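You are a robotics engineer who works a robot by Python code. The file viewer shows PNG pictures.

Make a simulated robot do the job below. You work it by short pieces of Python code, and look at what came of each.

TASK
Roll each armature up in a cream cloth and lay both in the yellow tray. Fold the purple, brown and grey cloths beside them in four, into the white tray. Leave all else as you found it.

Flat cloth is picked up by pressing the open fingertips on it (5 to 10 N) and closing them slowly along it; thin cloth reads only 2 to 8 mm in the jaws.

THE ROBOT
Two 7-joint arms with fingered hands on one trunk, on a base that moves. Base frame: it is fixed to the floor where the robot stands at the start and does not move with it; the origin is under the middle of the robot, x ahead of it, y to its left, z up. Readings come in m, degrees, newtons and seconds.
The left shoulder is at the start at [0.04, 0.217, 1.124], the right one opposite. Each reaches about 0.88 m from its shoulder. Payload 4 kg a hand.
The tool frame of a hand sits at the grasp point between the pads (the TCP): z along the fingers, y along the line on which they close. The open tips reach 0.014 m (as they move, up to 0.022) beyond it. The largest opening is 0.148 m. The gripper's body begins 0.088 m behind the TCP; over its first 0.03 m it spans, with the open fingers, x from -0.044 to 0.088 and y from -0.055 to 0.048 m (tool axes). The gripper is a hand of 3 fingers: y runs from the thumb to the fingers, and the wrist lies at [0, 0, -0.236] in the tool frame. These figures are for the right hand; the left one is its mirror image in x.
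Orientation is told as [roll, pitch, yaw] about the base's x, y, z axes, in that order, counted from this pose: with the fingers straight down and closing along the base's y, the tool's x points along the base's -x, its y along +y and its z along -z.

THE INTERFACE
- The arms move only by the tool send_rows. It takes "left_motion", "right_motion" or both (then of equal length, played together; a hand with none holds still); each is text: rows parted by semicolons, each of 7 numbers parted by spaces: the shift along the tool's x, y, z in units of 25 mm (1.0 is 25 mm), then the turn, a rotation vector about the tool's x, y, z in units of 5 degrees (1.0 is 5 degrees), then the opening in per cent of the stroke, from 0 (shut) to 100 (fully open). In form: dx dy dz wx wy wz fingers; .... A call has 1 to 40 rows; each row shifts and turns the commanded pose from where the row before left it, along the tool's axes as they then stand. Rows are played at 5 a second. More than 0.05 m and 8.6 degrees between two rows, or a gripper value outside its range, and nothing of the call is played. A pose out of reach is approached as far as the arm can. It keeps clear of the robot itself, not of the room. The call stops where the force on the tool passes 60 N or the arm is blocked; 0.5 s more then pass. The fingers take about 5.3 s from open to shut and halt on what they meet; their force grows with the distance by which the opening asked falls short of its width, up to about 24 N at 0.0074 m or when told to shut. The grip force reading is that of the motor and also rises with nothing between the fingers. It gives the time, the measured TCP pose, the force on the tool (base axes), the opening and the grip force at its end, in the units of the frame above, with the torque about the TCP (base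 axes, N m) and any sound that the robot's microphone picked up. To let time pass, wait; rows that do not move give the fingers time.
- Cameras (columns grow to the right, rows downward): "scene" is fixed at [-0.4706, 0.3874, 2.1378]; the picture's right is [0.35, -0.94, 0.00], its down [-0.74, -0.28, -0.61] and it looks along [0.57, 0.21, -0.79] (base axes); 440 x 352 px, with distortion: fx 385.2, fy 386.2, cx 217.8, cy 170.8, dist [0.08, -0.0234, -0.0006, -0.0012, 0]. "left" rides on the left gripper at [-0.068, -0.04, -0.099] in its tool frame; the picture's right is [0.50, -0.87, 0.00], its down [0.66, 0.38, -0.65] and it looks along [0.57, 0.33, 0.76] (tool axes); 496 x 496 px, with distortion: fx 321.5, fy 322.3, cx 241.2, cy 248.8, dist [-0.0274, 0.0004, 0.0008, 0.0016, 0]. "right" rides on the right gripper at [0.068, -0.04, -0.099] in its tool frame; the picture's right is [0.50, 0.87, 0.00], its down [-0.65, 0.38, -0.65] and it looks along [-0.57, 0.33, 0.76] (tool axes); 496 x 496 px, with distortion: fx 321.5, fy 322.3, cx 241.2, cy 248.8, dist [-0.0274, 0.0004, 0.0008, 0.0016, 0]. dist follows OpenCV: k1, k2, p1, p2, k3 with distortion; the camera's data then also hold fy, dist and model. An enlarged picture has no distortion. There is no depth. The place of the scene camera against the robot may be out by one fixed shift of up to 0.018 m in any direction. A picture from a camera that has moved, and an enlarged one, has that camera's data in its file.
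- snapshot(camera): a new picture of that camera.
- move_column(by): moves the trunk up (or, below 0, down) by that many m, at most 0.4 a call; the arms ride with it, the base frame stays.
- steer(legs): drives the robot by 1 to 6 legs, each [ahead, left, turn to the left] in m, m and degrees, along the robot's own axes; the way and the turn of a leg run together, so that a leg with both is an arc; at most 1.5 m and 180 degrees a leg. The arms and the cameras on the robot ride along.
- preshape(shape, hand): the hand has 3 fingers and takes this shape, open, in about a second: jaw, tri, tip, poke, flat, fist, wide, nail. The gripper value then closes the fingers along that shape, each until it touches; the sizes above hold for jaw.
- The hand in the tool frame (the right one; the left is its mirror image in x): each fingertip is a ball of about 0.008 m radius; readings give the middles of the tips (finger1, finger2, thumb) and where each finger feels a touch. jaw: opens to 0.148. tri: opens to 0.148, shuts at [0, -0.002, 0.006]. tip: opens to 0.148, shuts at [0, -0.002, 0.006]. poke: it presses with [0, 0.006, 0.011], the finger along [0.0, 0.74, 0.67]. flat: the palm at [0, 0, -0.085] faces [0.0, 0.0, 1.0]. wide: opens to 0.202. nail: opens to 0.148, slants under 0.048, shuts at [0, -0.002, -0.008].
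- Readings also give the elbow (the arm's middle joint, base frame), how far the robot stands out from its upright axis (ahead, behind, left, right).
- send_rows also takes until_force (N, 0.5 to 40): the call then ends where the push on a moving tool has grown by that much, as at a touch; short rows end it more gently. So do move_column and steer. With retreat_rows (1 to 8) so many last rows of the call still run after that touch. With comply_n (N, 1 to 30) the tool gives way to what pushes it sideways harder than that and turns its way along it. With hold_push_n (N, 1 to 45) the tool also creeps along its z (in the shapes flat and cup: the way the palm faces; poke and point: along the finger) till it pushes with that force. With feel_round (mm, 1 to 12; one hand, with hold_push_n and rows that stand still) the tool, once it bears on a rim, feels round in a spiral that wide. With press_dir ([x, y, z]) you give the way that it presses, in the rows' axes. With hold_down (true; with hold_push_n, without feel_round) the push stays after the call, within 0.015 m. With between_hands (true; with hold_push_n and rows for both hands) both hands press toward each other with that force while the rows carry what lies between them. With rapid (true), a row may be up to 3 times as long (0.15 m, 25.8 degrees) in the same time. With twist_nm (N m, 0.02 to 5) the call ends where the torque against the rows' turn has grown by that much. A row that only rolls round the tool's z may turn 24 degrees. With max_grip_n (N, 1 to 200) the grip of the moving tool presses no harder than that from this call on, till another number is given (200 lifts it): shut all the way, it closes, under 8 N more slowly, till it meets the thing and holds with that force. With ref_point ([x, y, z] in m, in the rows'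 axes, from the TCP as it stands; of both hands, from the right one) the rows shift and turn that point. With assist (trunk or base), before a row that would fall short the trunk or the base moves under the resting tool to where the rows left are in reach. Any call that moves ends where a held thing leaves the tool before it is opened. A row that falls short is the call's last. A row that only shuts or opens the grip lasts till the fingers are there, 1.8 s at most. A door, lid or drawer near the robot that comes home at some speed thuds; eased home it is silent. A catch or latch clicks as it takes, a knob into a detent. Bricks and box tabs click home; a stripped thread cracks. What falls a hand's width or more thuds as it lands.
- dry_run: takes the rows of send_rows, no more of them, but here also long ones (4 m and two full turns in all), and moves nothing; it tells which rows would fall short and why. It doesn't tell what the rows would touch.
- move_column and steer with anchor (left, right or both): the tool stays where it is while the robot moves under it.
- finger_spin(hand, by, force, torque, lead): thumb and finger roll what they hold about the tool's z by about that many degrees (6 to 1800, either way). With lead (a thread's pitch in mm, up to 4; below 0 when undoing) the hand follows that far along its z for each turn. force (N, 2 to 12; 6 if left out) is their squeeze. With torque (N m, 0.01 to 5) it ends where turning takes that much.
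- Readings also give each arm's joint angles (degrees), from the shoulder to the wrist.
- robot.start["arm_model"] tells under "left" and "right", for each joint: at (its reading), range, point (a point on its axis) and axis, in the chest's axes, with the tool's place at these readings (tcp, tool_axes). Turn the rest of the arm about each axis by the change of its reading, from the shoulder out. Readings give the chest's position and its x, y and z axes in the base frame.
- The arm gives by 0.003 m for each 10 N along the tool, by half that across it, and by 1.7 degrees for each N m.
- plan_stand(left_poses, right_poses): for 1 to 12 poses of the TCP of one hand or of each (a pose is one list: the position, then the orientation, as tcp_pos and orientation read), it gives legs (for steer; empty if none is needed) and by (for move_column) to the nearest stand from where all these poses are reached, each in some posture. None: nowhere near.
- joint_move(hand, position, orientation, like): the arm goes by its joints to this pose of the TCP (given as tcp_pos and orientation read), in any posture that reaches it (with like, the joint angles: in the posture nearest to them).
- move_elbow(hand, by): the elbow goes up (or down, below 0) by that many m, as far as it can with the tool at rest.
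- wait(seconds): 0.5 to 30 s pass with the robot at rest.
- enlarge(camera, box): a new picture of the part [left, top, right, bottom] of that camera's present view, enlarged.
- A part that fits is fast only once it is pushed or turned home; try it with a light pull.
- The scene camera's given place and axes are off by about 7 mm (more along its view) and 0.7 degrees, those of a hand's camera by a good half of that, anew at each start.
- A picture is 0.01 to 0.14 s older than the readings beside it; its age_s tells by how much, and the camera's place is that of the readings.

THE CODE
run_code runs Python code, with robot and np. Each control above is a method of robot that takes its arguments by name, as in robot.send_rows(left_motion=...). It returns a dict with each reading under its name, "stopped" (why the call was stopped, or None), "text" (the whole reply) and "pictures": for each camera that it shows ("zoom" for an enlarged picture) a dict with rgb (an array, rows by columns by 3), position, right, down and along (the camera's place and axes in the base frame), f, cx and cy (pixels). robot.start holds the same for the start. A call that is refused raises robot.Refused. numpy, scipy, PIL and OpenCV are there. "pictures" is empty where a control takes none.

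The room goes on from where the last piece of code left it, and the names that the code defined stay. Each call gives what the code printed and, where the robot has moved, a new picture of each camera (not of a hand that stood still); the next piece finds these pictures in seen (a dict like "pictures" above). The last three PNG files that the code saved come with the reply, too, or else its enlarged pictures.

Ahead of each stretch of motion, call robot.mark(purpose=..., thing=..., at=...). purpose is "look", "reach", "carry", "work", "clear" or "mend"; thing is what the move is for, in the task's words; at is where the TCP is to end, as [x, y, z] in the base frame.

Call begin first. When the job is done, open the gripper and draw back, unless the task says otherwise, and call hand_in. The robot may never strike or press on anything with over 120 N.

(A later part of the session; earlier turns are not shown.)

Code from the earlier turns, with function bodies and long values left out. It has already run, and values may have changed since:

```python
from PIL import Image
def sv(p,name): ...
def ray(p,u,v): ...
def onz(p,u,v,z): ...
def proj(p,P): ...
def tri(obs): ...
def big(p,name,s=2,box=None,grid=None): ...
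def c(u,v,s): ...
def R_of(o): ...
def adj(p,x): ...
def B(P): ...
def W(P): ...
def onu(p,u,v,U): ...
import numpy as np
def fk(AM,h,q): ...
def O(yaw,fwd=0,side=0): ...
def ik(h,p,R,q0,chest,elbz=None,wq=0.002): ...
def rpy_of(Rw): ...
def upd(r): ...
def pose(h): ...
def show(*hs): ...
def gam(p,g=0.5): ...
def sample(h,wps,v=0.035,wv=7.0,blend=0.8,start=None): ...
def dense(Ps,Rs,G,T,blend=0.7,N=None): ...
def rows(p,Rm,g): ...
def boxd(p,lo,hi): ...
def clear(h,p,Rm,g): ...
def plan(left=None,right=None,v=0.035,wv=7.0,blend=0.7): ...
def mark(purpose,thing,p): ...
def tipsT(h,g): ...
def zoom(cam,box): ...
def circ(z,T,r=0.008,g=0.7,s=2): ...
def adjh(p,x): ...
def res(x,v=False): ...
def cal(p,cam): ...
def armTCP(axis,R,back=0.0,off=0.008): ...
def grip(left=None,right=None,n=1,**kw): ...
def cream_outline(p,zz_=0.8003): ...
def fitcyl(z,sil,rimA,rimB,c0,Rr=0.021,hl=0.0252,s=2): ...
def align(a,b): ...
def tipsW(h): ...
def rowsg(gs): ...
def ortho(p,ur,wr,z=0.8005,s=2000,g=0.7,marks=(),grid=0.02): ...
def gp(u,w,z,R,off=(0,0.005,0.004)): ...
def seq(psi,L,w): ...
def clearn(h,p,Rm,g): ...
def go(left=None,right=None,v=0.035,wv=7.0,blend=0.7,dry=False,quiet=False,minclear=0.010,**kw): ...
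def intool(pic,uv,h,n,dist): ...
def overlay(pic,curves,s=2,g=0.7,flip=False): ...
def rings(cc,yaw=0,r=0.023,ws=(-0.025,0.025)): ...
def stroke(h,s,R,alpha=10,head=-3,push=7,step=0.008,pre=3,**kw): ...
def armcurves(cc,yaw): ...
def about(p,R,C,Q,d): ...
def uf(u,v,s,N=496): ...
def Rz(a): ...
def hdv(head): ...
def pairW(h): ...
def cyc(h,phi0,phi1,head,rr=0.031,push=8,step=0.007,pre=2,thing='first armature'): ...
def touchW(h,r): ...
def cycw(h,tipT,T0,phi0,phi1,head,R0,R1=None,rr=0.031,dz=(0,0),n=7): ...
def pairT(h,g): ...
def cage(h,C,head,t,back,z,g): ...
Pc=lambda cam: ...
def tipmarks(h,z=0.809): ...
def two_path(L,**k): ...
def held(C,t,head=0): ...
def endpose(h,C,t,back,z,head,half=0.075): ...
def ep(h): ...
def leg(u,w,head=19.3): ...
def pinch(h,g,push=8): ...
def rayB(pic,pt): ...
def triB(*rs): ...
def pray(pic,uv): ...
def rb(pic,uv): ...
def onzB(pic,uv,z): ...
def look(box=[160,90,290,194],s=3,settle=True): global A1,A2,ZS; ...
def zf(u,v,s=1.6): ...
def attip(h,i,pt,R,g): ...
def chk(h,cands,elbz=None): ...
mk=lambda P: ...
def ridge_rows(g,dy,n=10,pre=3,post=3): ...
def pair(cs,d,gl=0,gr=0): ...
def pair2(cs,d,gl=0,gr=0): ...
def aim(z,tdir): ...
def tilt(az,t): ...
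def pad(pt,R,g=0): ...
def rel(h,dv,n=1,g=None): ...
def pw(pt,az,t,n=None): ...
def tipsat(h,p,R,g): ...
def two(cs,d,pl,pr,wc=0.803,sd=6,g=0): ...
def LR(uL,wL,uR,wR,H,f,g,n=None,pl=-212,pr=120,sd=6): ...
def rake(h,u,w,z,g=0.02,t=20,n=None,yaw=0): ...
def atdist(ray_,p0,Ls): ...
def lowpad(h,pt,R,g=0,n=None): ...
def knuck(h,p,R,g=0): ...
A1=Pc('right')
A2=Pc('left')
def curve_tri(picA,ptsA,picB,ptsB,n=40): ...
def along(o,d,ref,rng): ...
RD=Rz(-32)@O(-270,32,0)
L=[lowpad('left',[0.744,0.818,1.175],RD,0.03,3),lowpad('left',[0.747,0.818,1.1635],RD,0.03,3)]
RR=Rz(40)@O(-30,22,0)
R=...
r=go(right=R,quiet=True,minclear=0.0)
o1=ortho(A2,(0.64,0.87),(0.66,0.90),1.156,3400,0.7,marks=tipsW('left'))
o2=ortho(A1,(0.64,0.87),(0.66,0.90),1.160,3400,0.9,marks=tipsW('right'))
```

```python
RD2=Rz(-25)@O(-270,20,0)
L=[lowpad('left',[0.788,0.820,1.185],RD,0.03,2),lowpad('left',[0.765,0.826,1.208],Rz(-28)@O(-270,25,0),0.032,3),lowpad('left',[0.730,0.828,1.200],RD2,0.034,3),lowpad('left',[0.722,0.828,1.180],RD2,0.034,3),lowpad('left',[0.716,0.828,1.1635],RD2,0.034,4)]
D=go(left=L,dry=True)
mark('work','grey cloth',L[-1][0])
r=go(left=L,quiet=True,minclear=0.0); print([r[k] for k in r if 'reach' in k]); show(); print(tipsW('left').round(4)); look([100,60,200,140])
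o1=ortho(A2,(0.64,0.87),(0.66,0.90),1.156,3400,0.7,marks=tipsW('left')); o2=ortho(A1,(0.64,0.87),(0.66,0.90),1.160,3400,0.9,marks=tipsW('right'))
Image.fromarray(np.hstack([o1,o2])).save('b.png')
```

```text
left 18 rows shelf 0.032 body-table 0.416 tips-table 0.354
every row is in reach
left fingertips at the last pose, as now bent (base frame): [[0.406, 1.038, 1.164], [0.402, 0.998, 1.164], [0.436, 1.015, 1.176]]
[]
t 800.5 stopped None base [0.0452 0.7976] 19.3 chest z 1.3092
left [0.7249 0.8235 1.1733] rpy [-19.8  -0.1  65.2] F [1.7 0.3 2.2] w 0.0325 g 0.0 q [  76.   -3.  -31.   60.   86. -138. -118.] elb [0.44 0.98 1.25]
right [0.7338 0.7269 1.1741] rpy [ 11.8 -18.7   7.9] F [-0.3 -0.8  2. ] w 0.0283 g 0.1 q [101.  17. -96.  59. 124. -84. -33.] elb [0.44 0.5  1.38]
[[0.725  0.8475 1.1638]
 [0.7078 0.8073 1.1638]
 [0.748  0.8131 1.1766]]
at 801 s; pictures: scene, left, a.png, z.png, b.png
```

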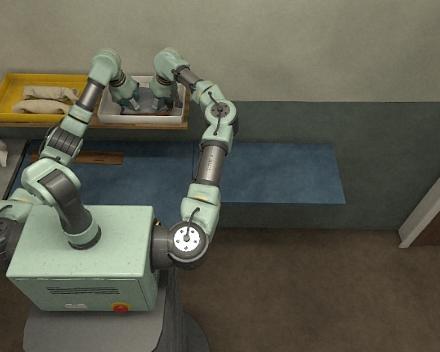

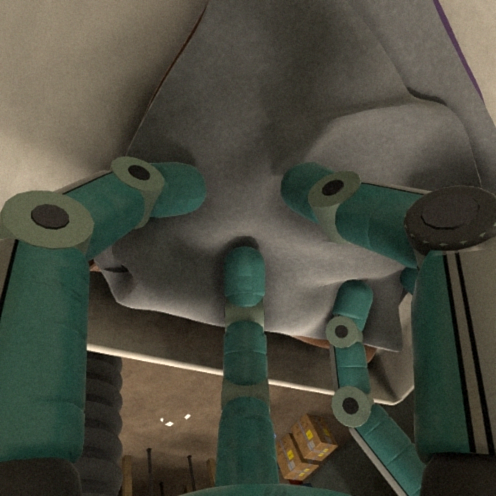

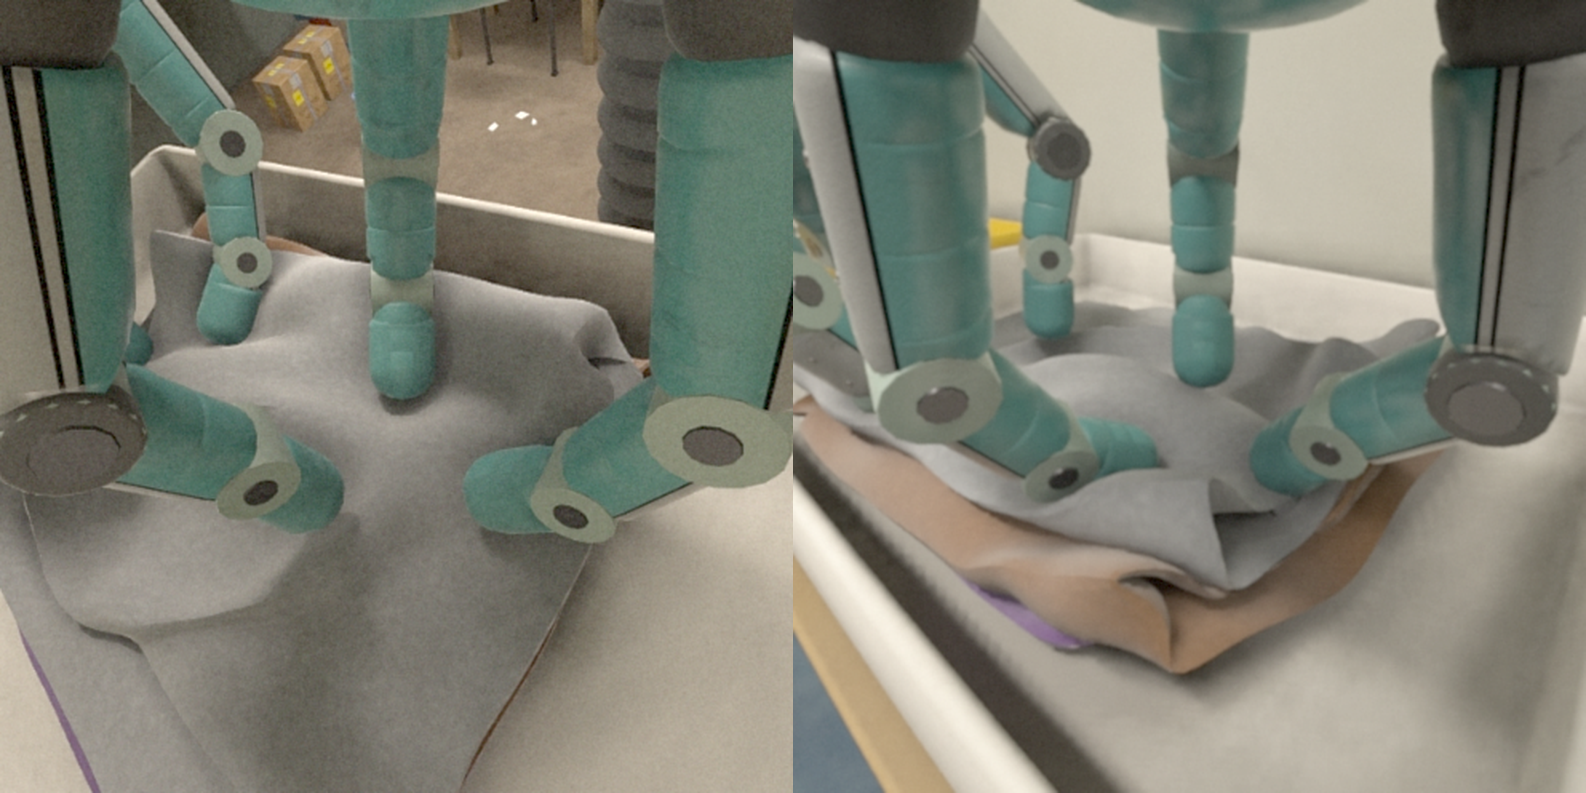

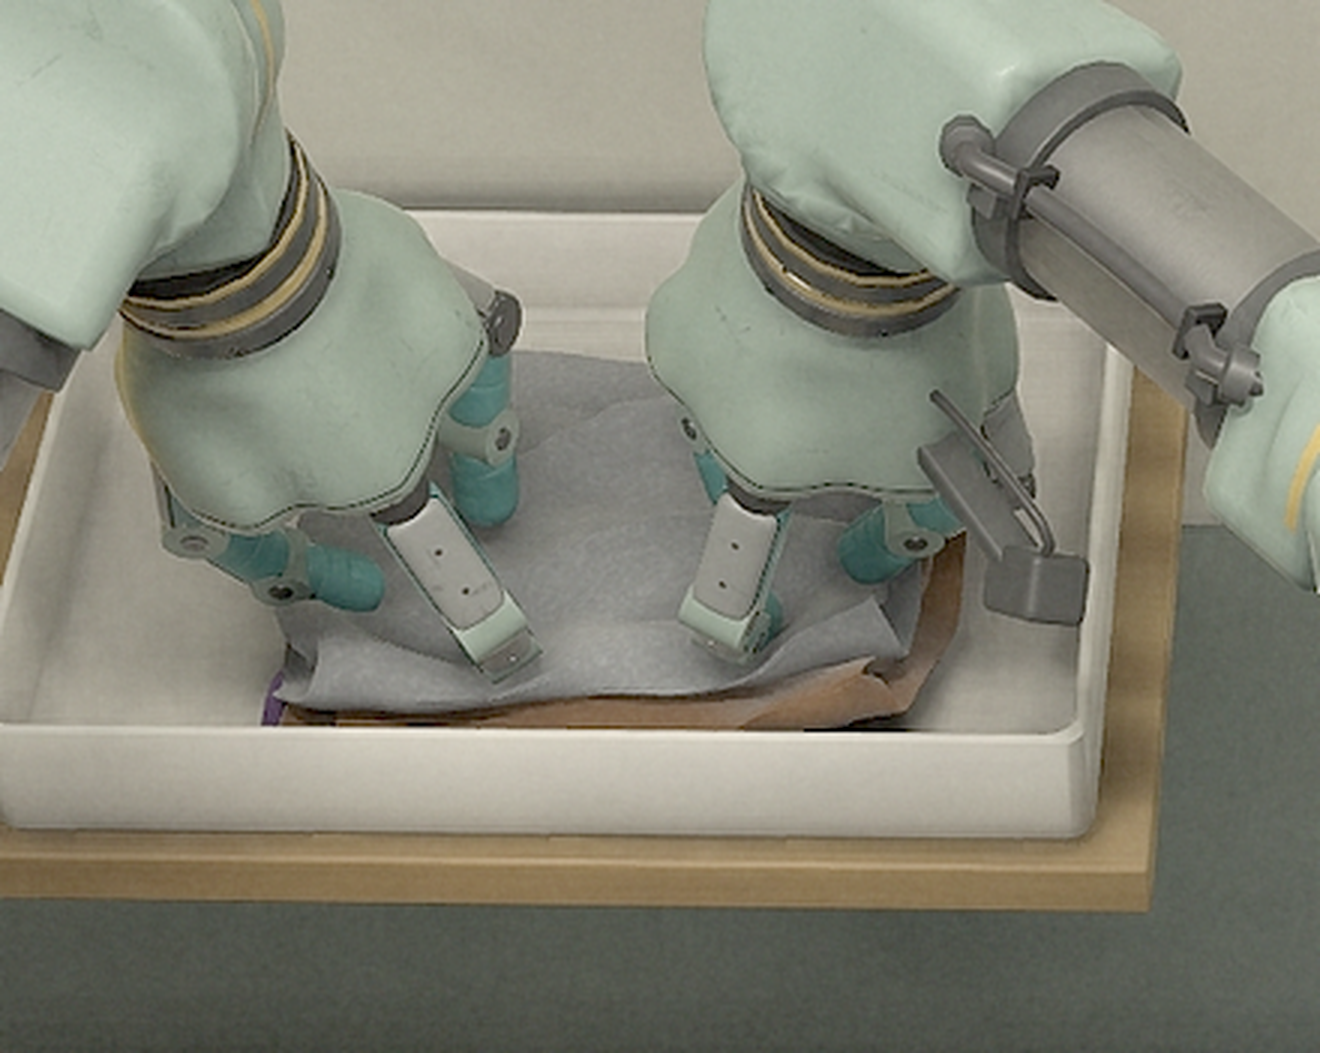

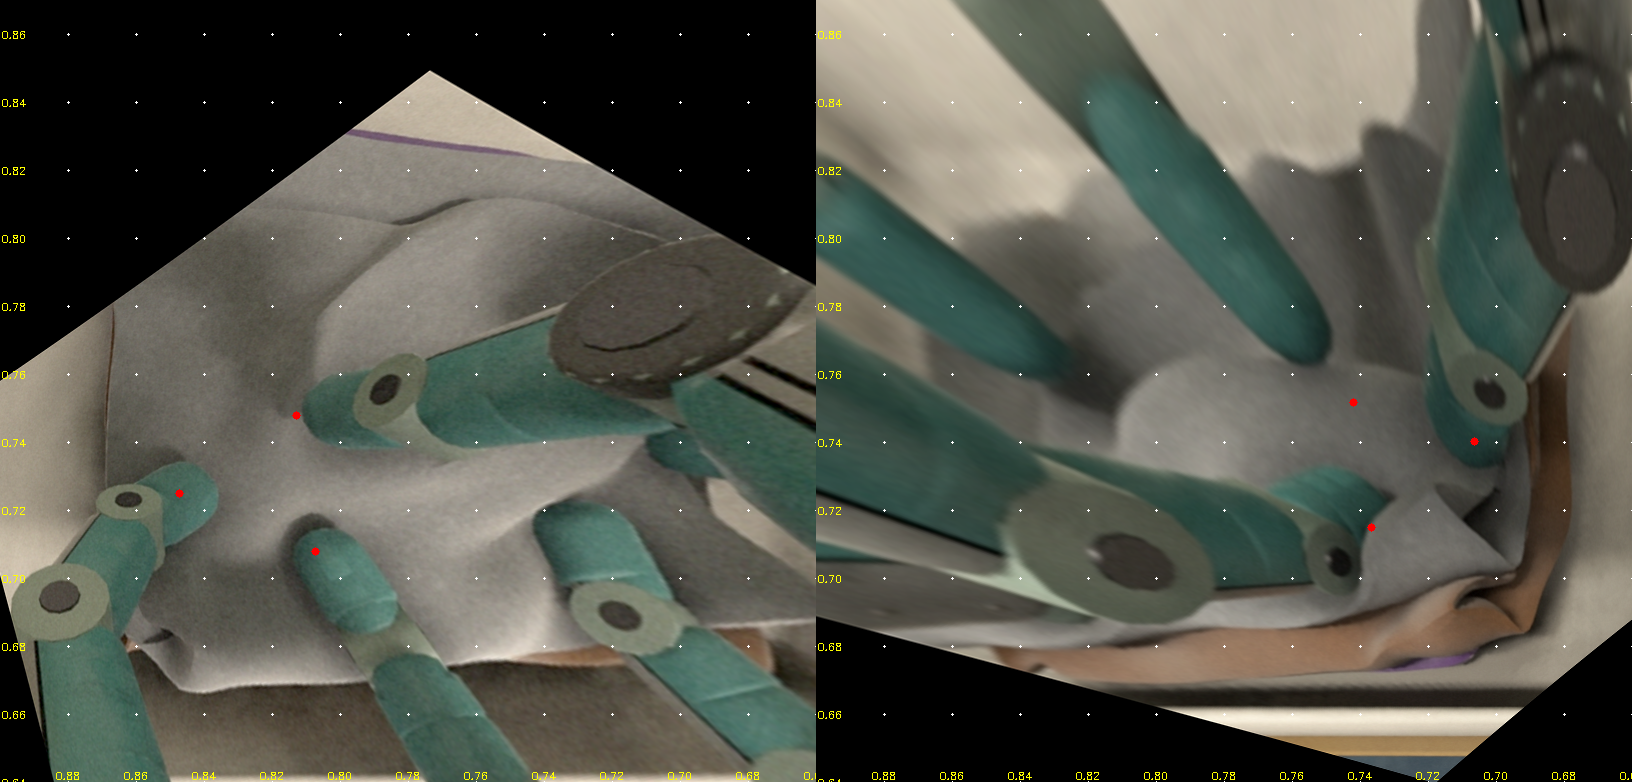

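```python
R=[lowpad('right',[0.728,0.721,1.190],RR,0.028,3),lowpad('right',[0.715,0.695,1.225],Rz(42)@O(-30,26,0),0.03,4)]
mark('clear','grey cloth',R[-1][0])
r=go(right=R,quiet=True,minclear=0.0); print([r[k] for k in r if 'reach' in k]); show(); look([100,60,200,140])
o1=ortho(A2,(0.64,0.87),(0.66,0.90),1.160,3400,0.7); o2=ortho(A1,(0.64,0.87),(0.66,0.90),1.162,3400,0.9)
Image.fromarray(np.hstack([o1,o2])).save('b.png')
```

```text
[]
t 803.4 stopped None base [0.0452 0.7976] 19.3 chest z 1.3101
left [0.7251 0.8231 1.1733] rpy [-19.8  -0.1  65.1] F [1.3 1.2 1.8] w 0.0331 g 0.0 q [  76.   -3.  -31.   60.   86. -138. -119.] elb [0.44 0.98 1.25]
right [0.7205 0.7005 1.2349] rpy [ 13.1 -22.4   9.8] F [ 0.2 -0.2 -0.7] w 0.0308 g 0.1 q [106.  23. -95.  67. 127. -85. -34.] elb [0.42 0.47 1.41]
at 803 s; pictures: scene, right, a.png, z.png, b.png
```

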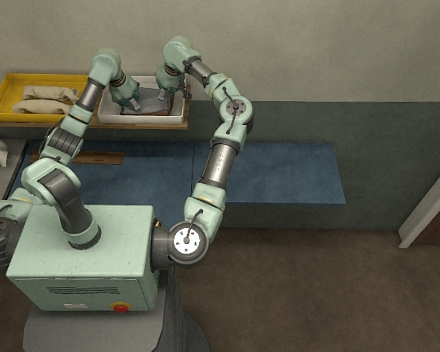

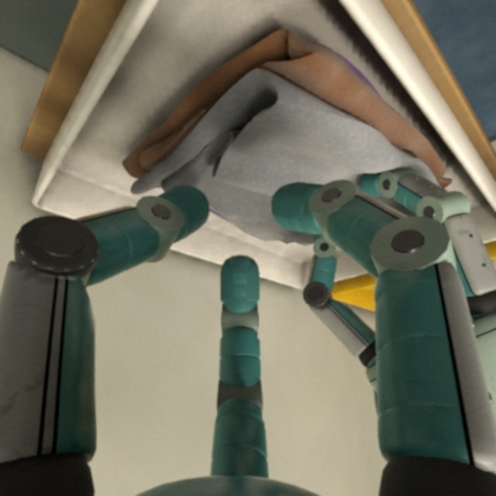

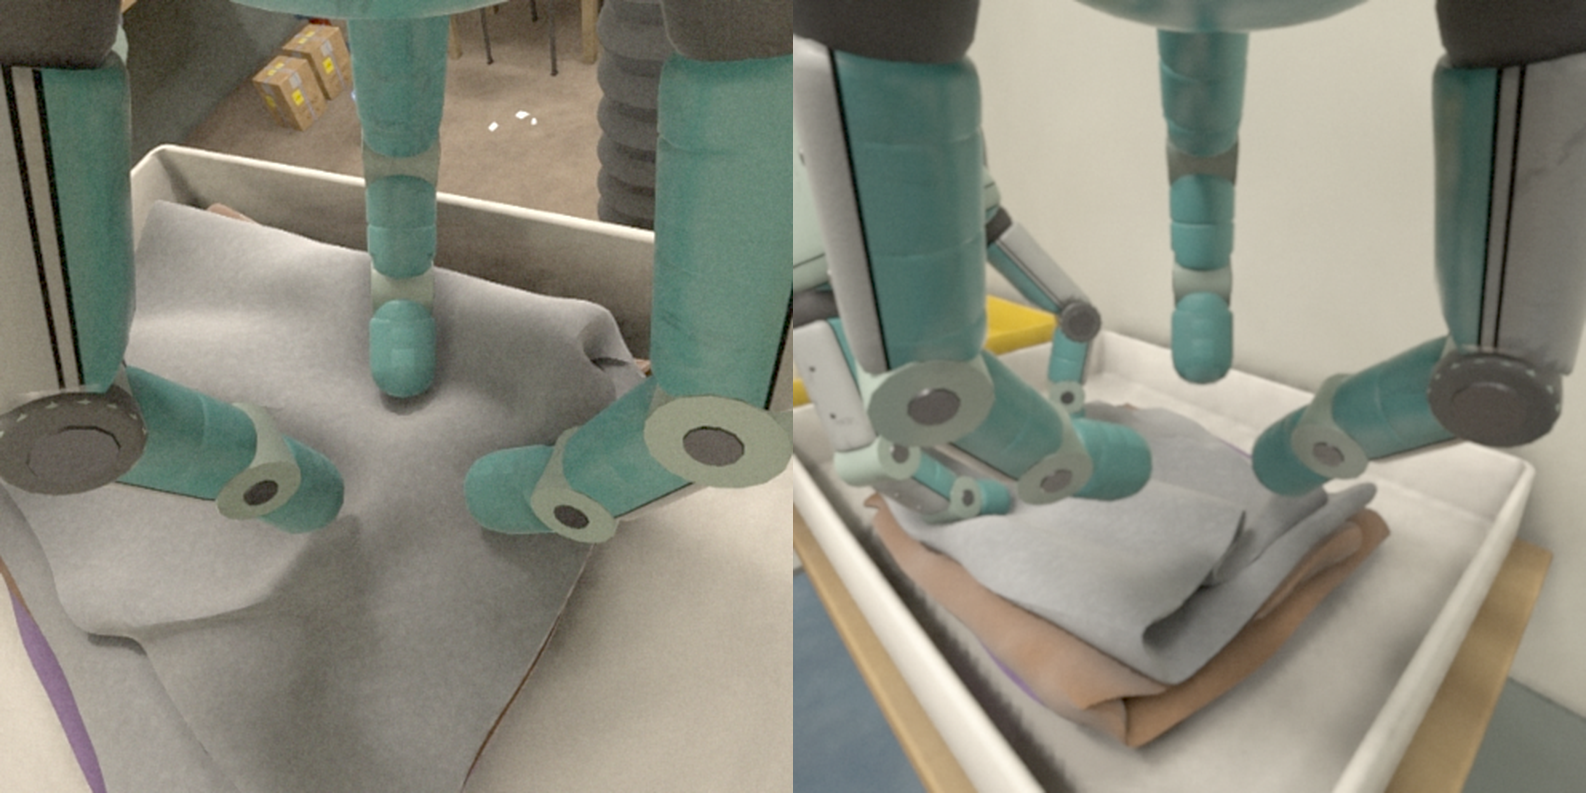

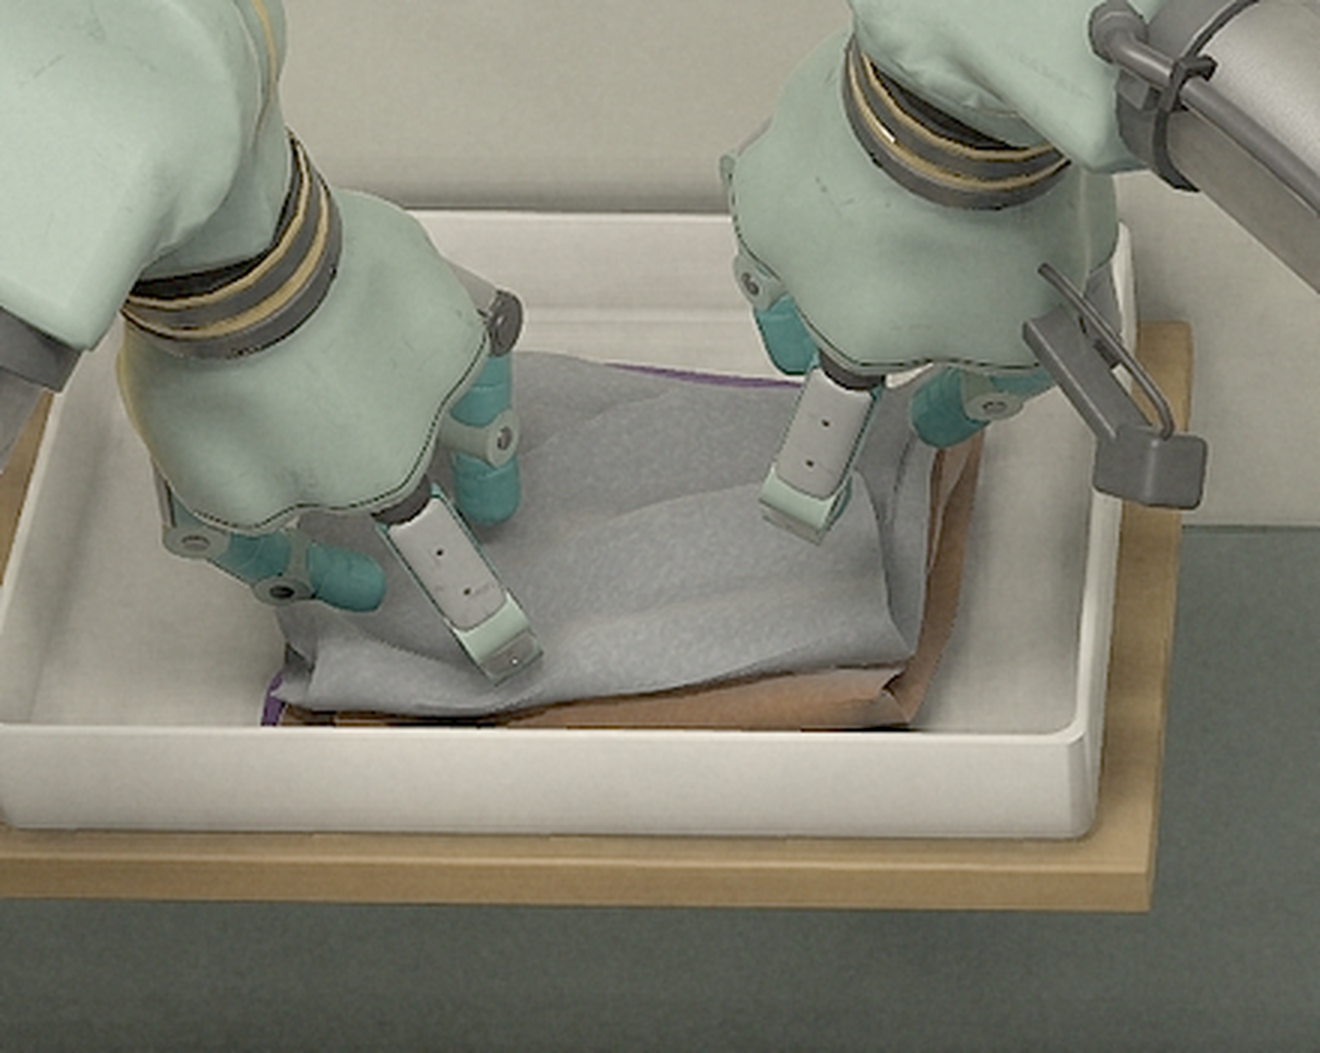

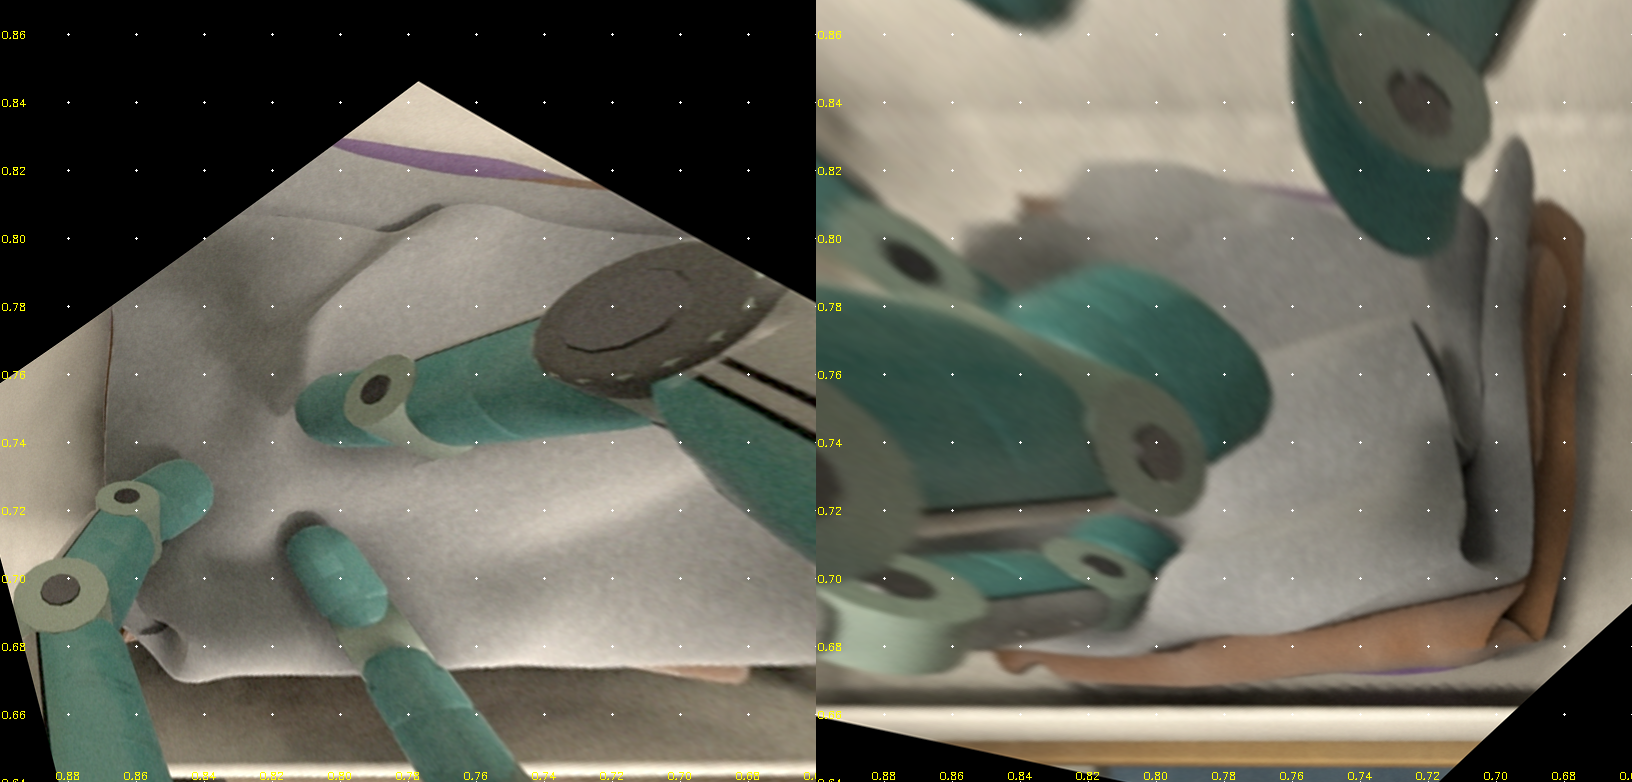

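```python
z1=zoom('right',[110,20,330,240]); Image.fromarray(overlay(z1,[],2.4,0.9,True)).save('a.png')
z3=cal(zoom('scene',[145,82,180,117]),'scene'); Image.fromarray(overlay(z3,[],2.6,0.9)).save('z.png'); print(z1['rgb'].shape,z3['rgb'].shape)
```

```text
(496, 496, 3) (351, 440, 3)
at 803 s; pictures: a.png, z.png
```

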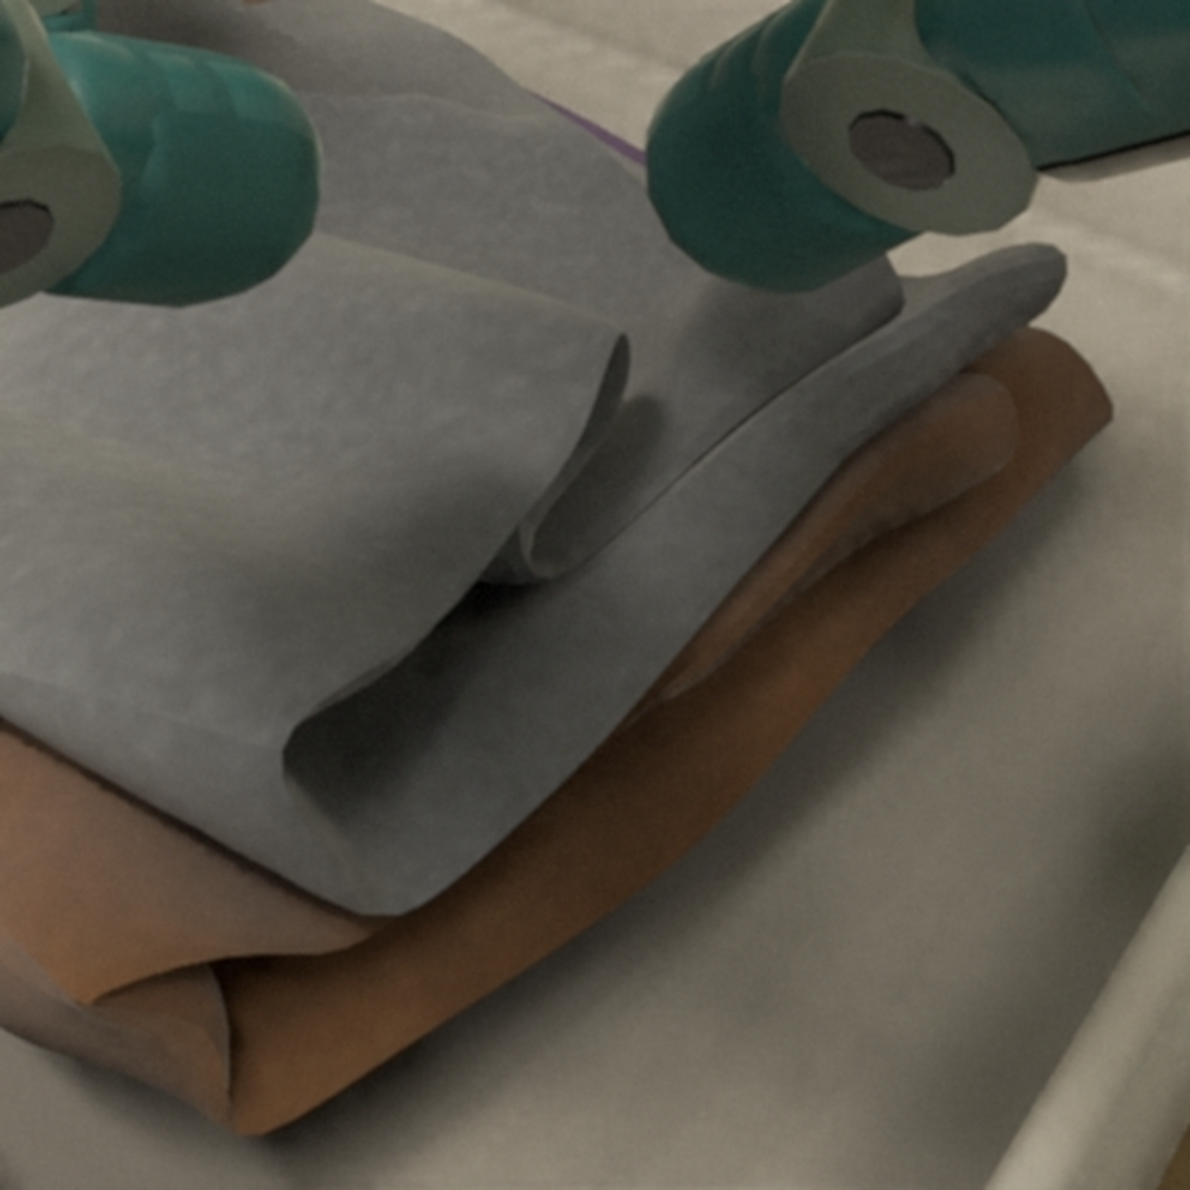

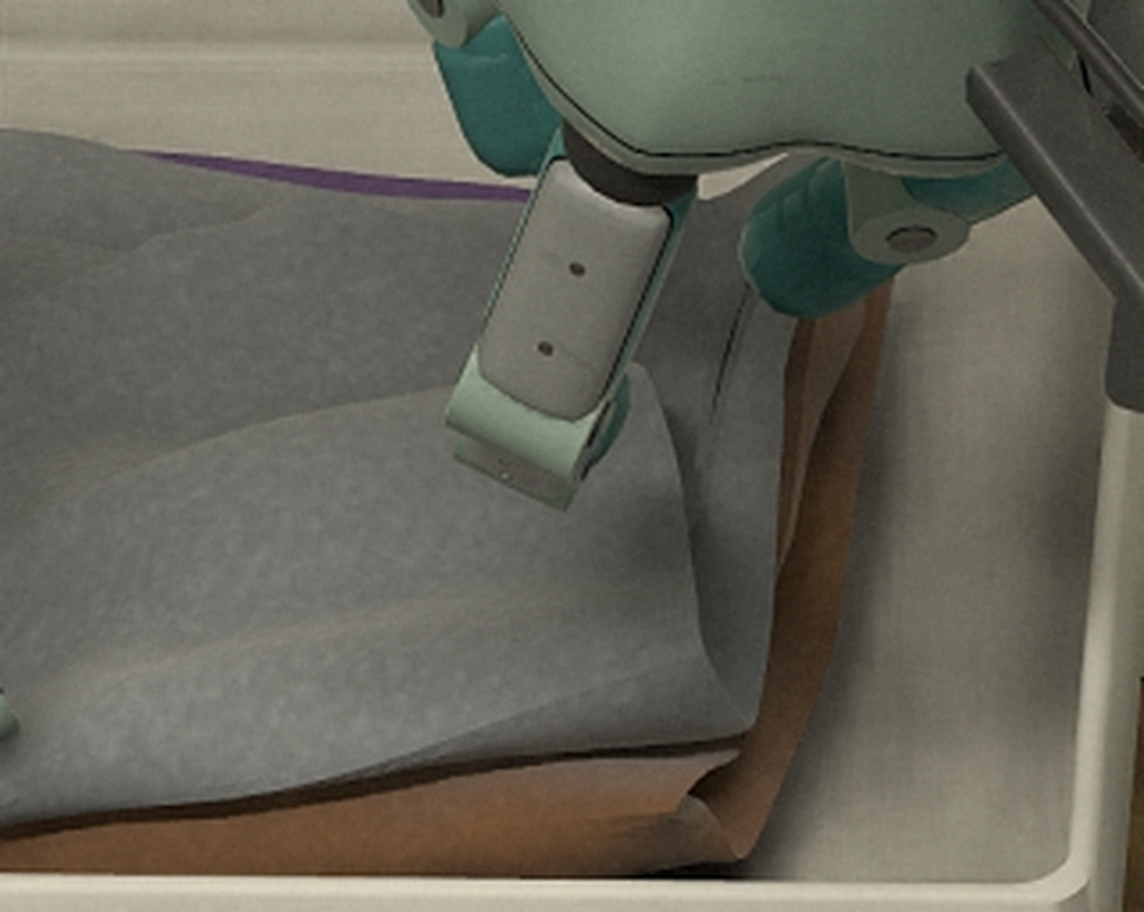

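```python
RQ=O(2,10,18)
R=[lowpad('right',[0.738,0.718,1.212],O(5,13,18),0.008,4),lowpad('right',[0.746,0.726,1.190],RQ,0,3),lowpad('right',[0.740,0.726,1.1725],RQ,0,3),lowpad('right',[0.722,0.725,1.170],RQ,0,4),lowpad('right',[0.703,0.724,1.169],RQ,0,5)]
D=go(right=R,dry=True)
mark('work','grey cloth',R[-1][0])
r=go(right=R,quiet=True,minclear=0.0); print([r[k] for k in r if 'reach' in k]); show(); print(tipsW('right').round(4)); look([100,60,200,140])
z1=zoom('right',[60,60,380,380]); Image.fromarray(overlay(z1,[],2.2,0.9,True)).save('b.png')
```

```text
right 22 rows shelf 0.047 body-table 0.430 tips-table 0.362
every row is in reach
right fingertips at the last pose, as now bent (base frame): [[0.398, 0.928, 1.172], [0.436, 0.94, 1.179], [0.429, 0.903, 1.166]]
[]
t 808.3 stopped None base [0.0452 0.7976] 19.3 chest z 1.3091
left [0.7252 0.8233 1.1733] rpy [-19.8  -0.1  65.1] F [1.  0.5 1.8] w 0.0331 g 0.1 q [  76.   -3.  -31.   60.   86. -138. -118.] elb [0.44 0.98 1.25]
right [0.7015 0.7305 1.1774] rpy [ 18.1 -10.1  -1.3] F [ 0.4 -0.6  0.8] w 0.0 g 24.3 q [103.  19. -98.  63. 134. -86. -23.] elb [0.43 0.49 1.38]
[[0.6979 0.7366 1.1701]
 [0.707  0.7359 1.173 ]
 [0.7028 0.7281 1.1693]]
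at 808 s; pictures: scene, right, a.png, z.png, b.png
```

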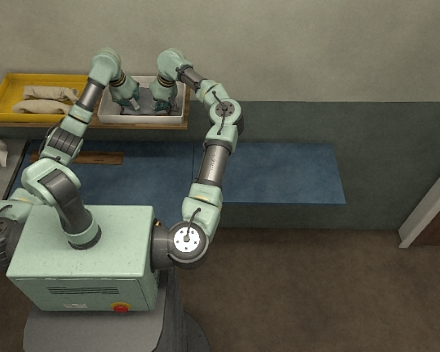

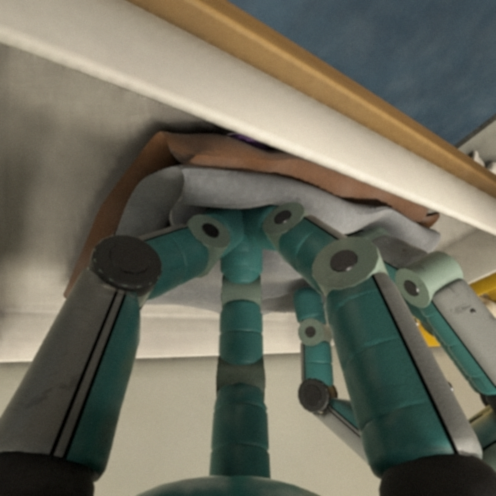

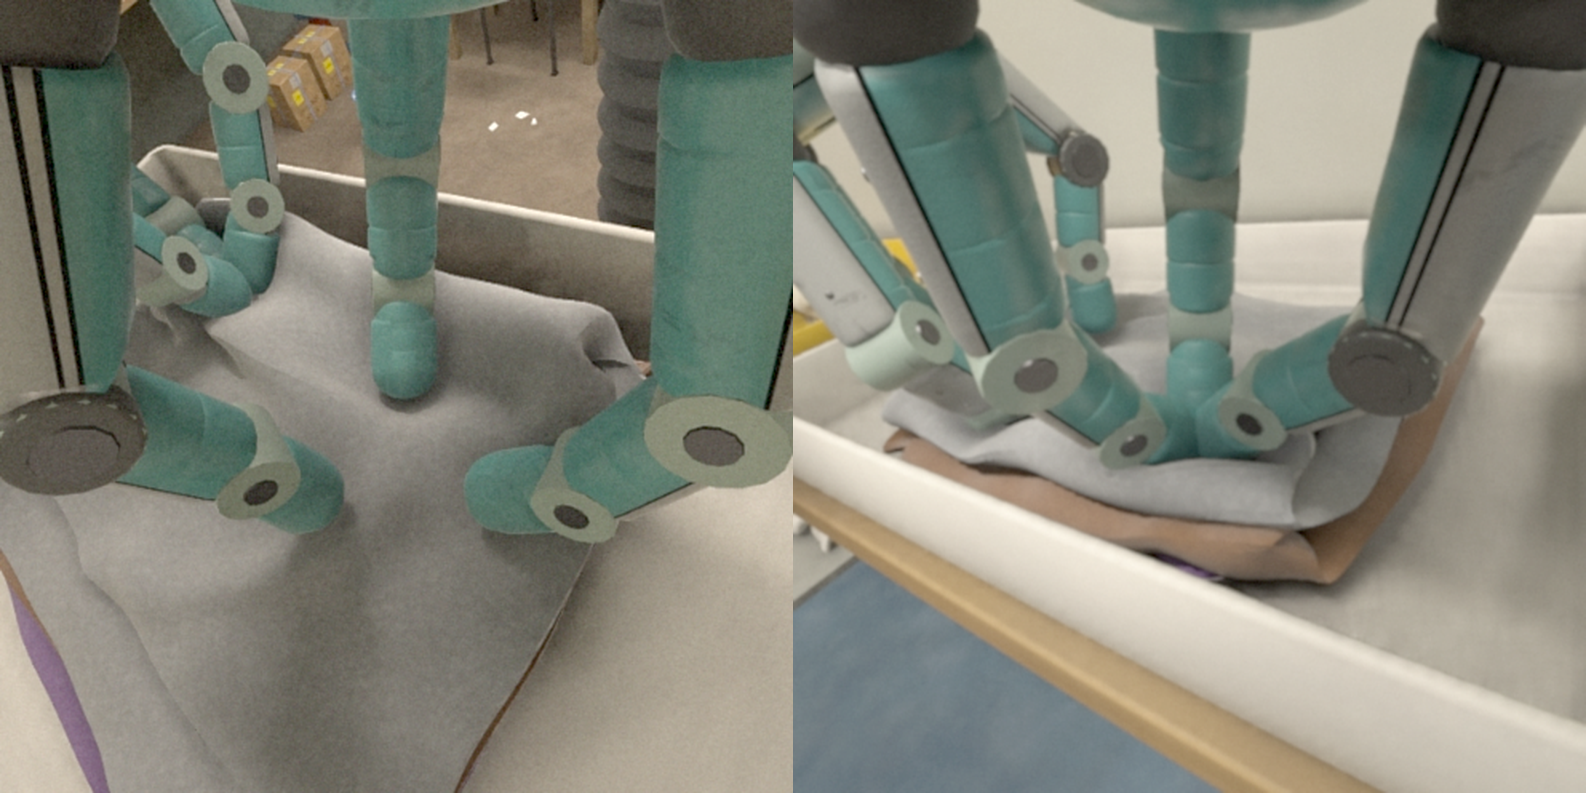

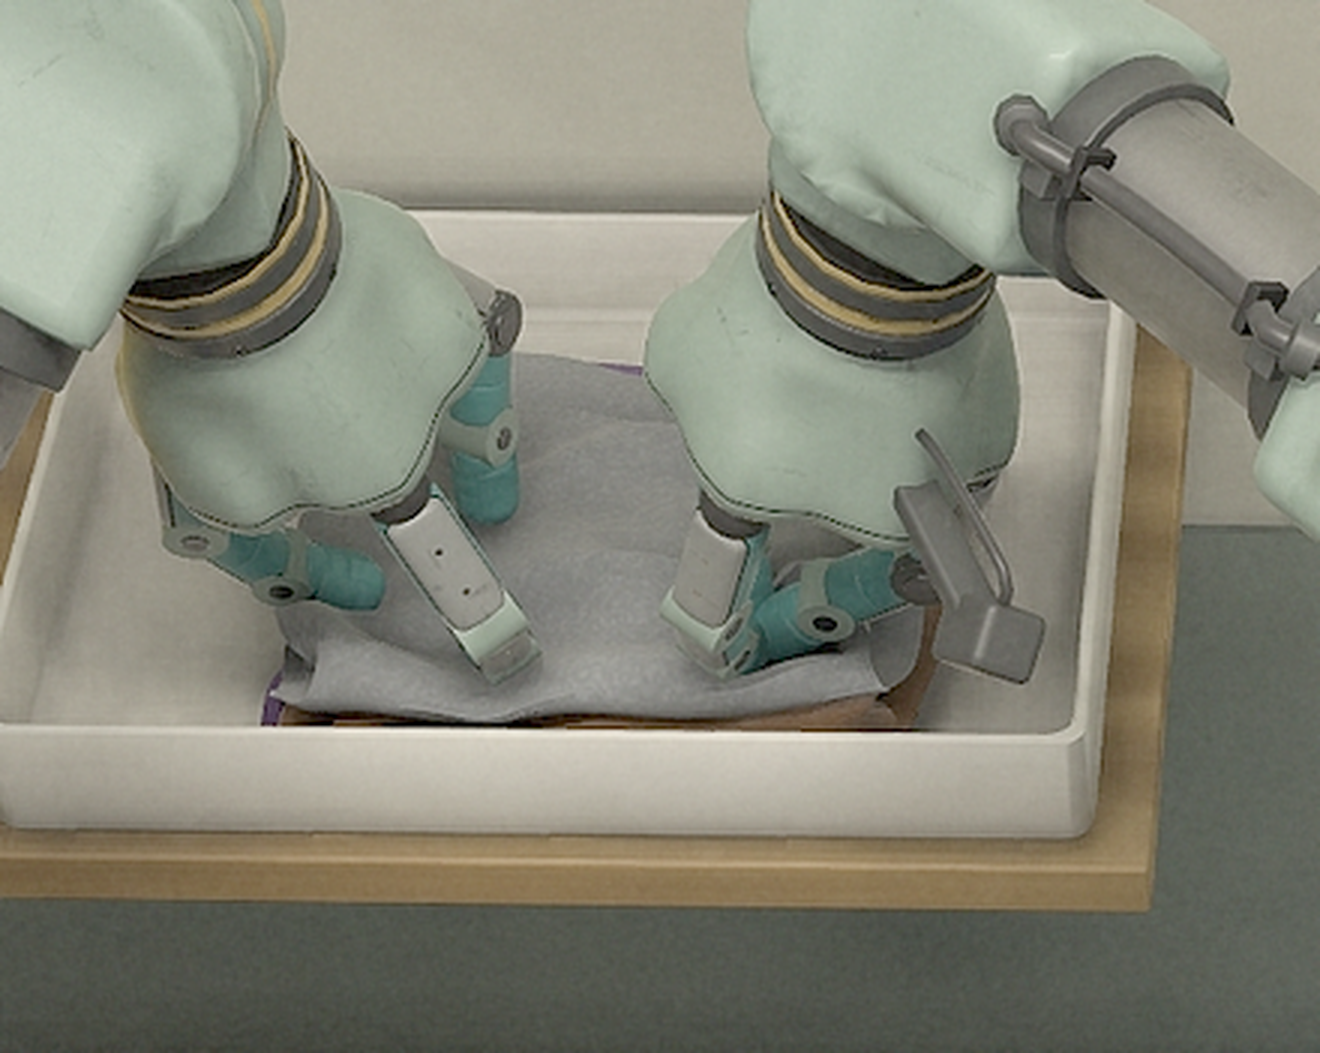

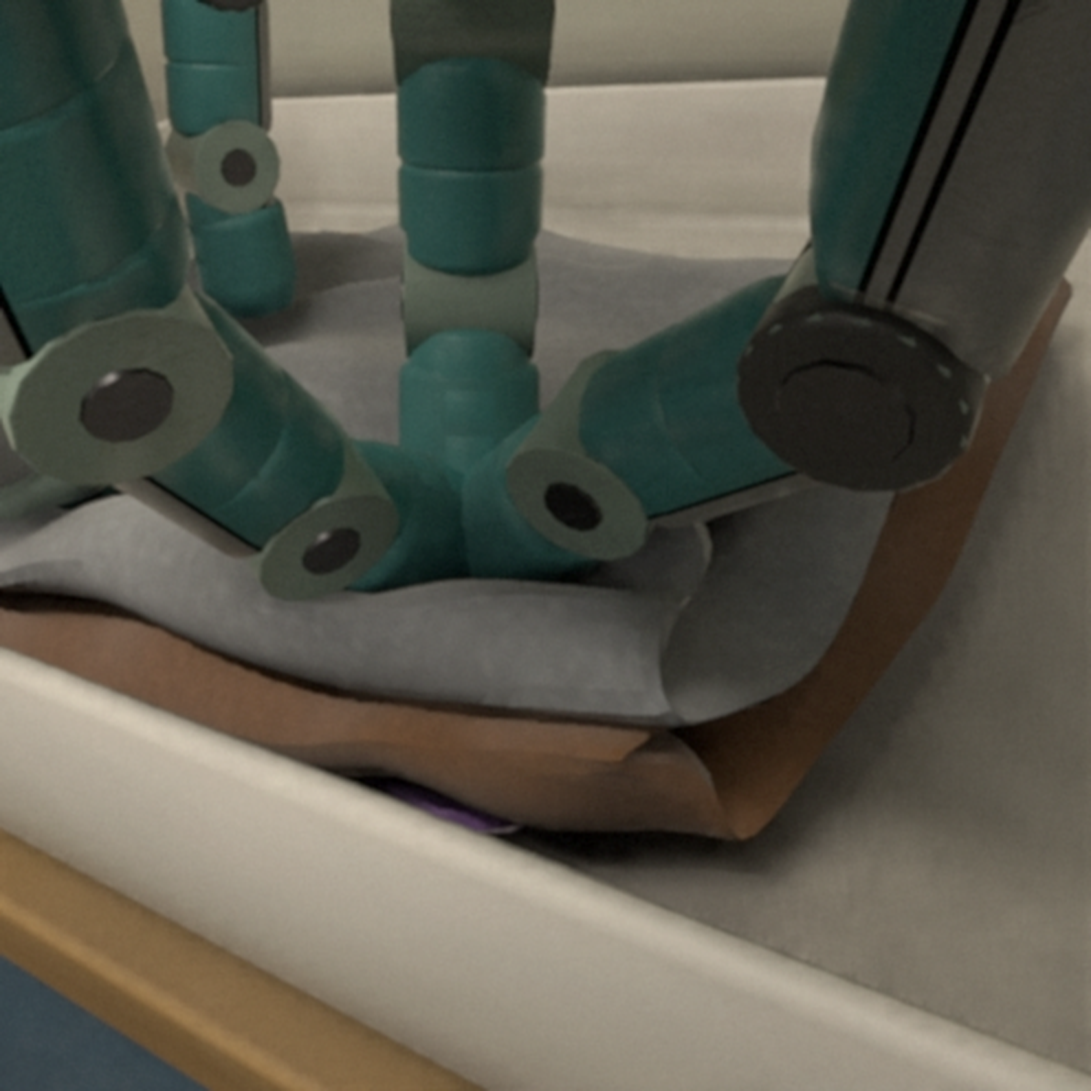

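```python
L=[lowpad('left',[0.716,0.828,1.195],RD2,0.034,3),lowpad('left',[0.705,0.865,1.235],Rz(-28)@O(-270,24,0),0.04,4),lowpad('left',[0.69,0.90,1.250],Rz(-32)@O(-268,28,0),0.05,3)]
R=[lowpad('right',[0.703,0.724,1.200],RQ,0,3),lowpad('right',[0.700,0.685,1.238],O(10,15,18),0.025,4),lowpad('right',[0.69,0.650,1.250],O(18,20,18),0.045,3)]
D=go(left=L,right=R,dry=True)
mark('clear','grey cloth',L[-1][0])
r=go(left=L,right=R,quiet=True,minclear=0.0); print([r[k] for k in r if 'reach' in k]); show(); look([100,60,200,140])
o1=ortho(A2,(0.64,0.87),(0.66,0.90),1.162,3400,0.7); o2=ortho(A1,(0.64,0.87),(0.66,0.90),1.162,3400,0.9)
Image.fromarray(np.hstack([o1,o2])).save('b.png')
```

```text
left 13 rows shelf 0.044 body-table 0.427 tips-table 0.356
right 13 rows shelf 0.047 body-table 0.431 tips-table 0.362
every row is in reach
left fingertips at the last pose, as now bent (base frame): [[0.36, 1.099, 1.251], [0.352, 1.057, 1.252], [0.389, 1.071, 1.27]]
right fingertips at the last pose, as now bent (base frame): [[0.437, 0.855, 1.255], [0.444, 0.859, 1.26], [0.445, 0.85, 1.256]]
[]
t 811.6 stopped None base [0.0452 0.7976] 19.3 chest z 1.309
left [0.6989 0.8948 1.2631] rpy [-28.1   1.   59.9] F [1.4 0.9 1. ] w 0.0485 g 0.0 q [  81.   14.  -35.   78.  110. -142. -112.] elb [0.44 1.08 1.28]
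right [0.6969 0.6576 1.2628] rpy [ 12.4 -24.1  12.3] F [-0.1 -0.7 -1.1] w 0.0448 g 0.0 q [109.  31. -93.  74. 128. -88. -35.] elb [0.39 0.42 1.42]
at 812 s; pictures: scene, right, left, a.png, z.png, b.png
```

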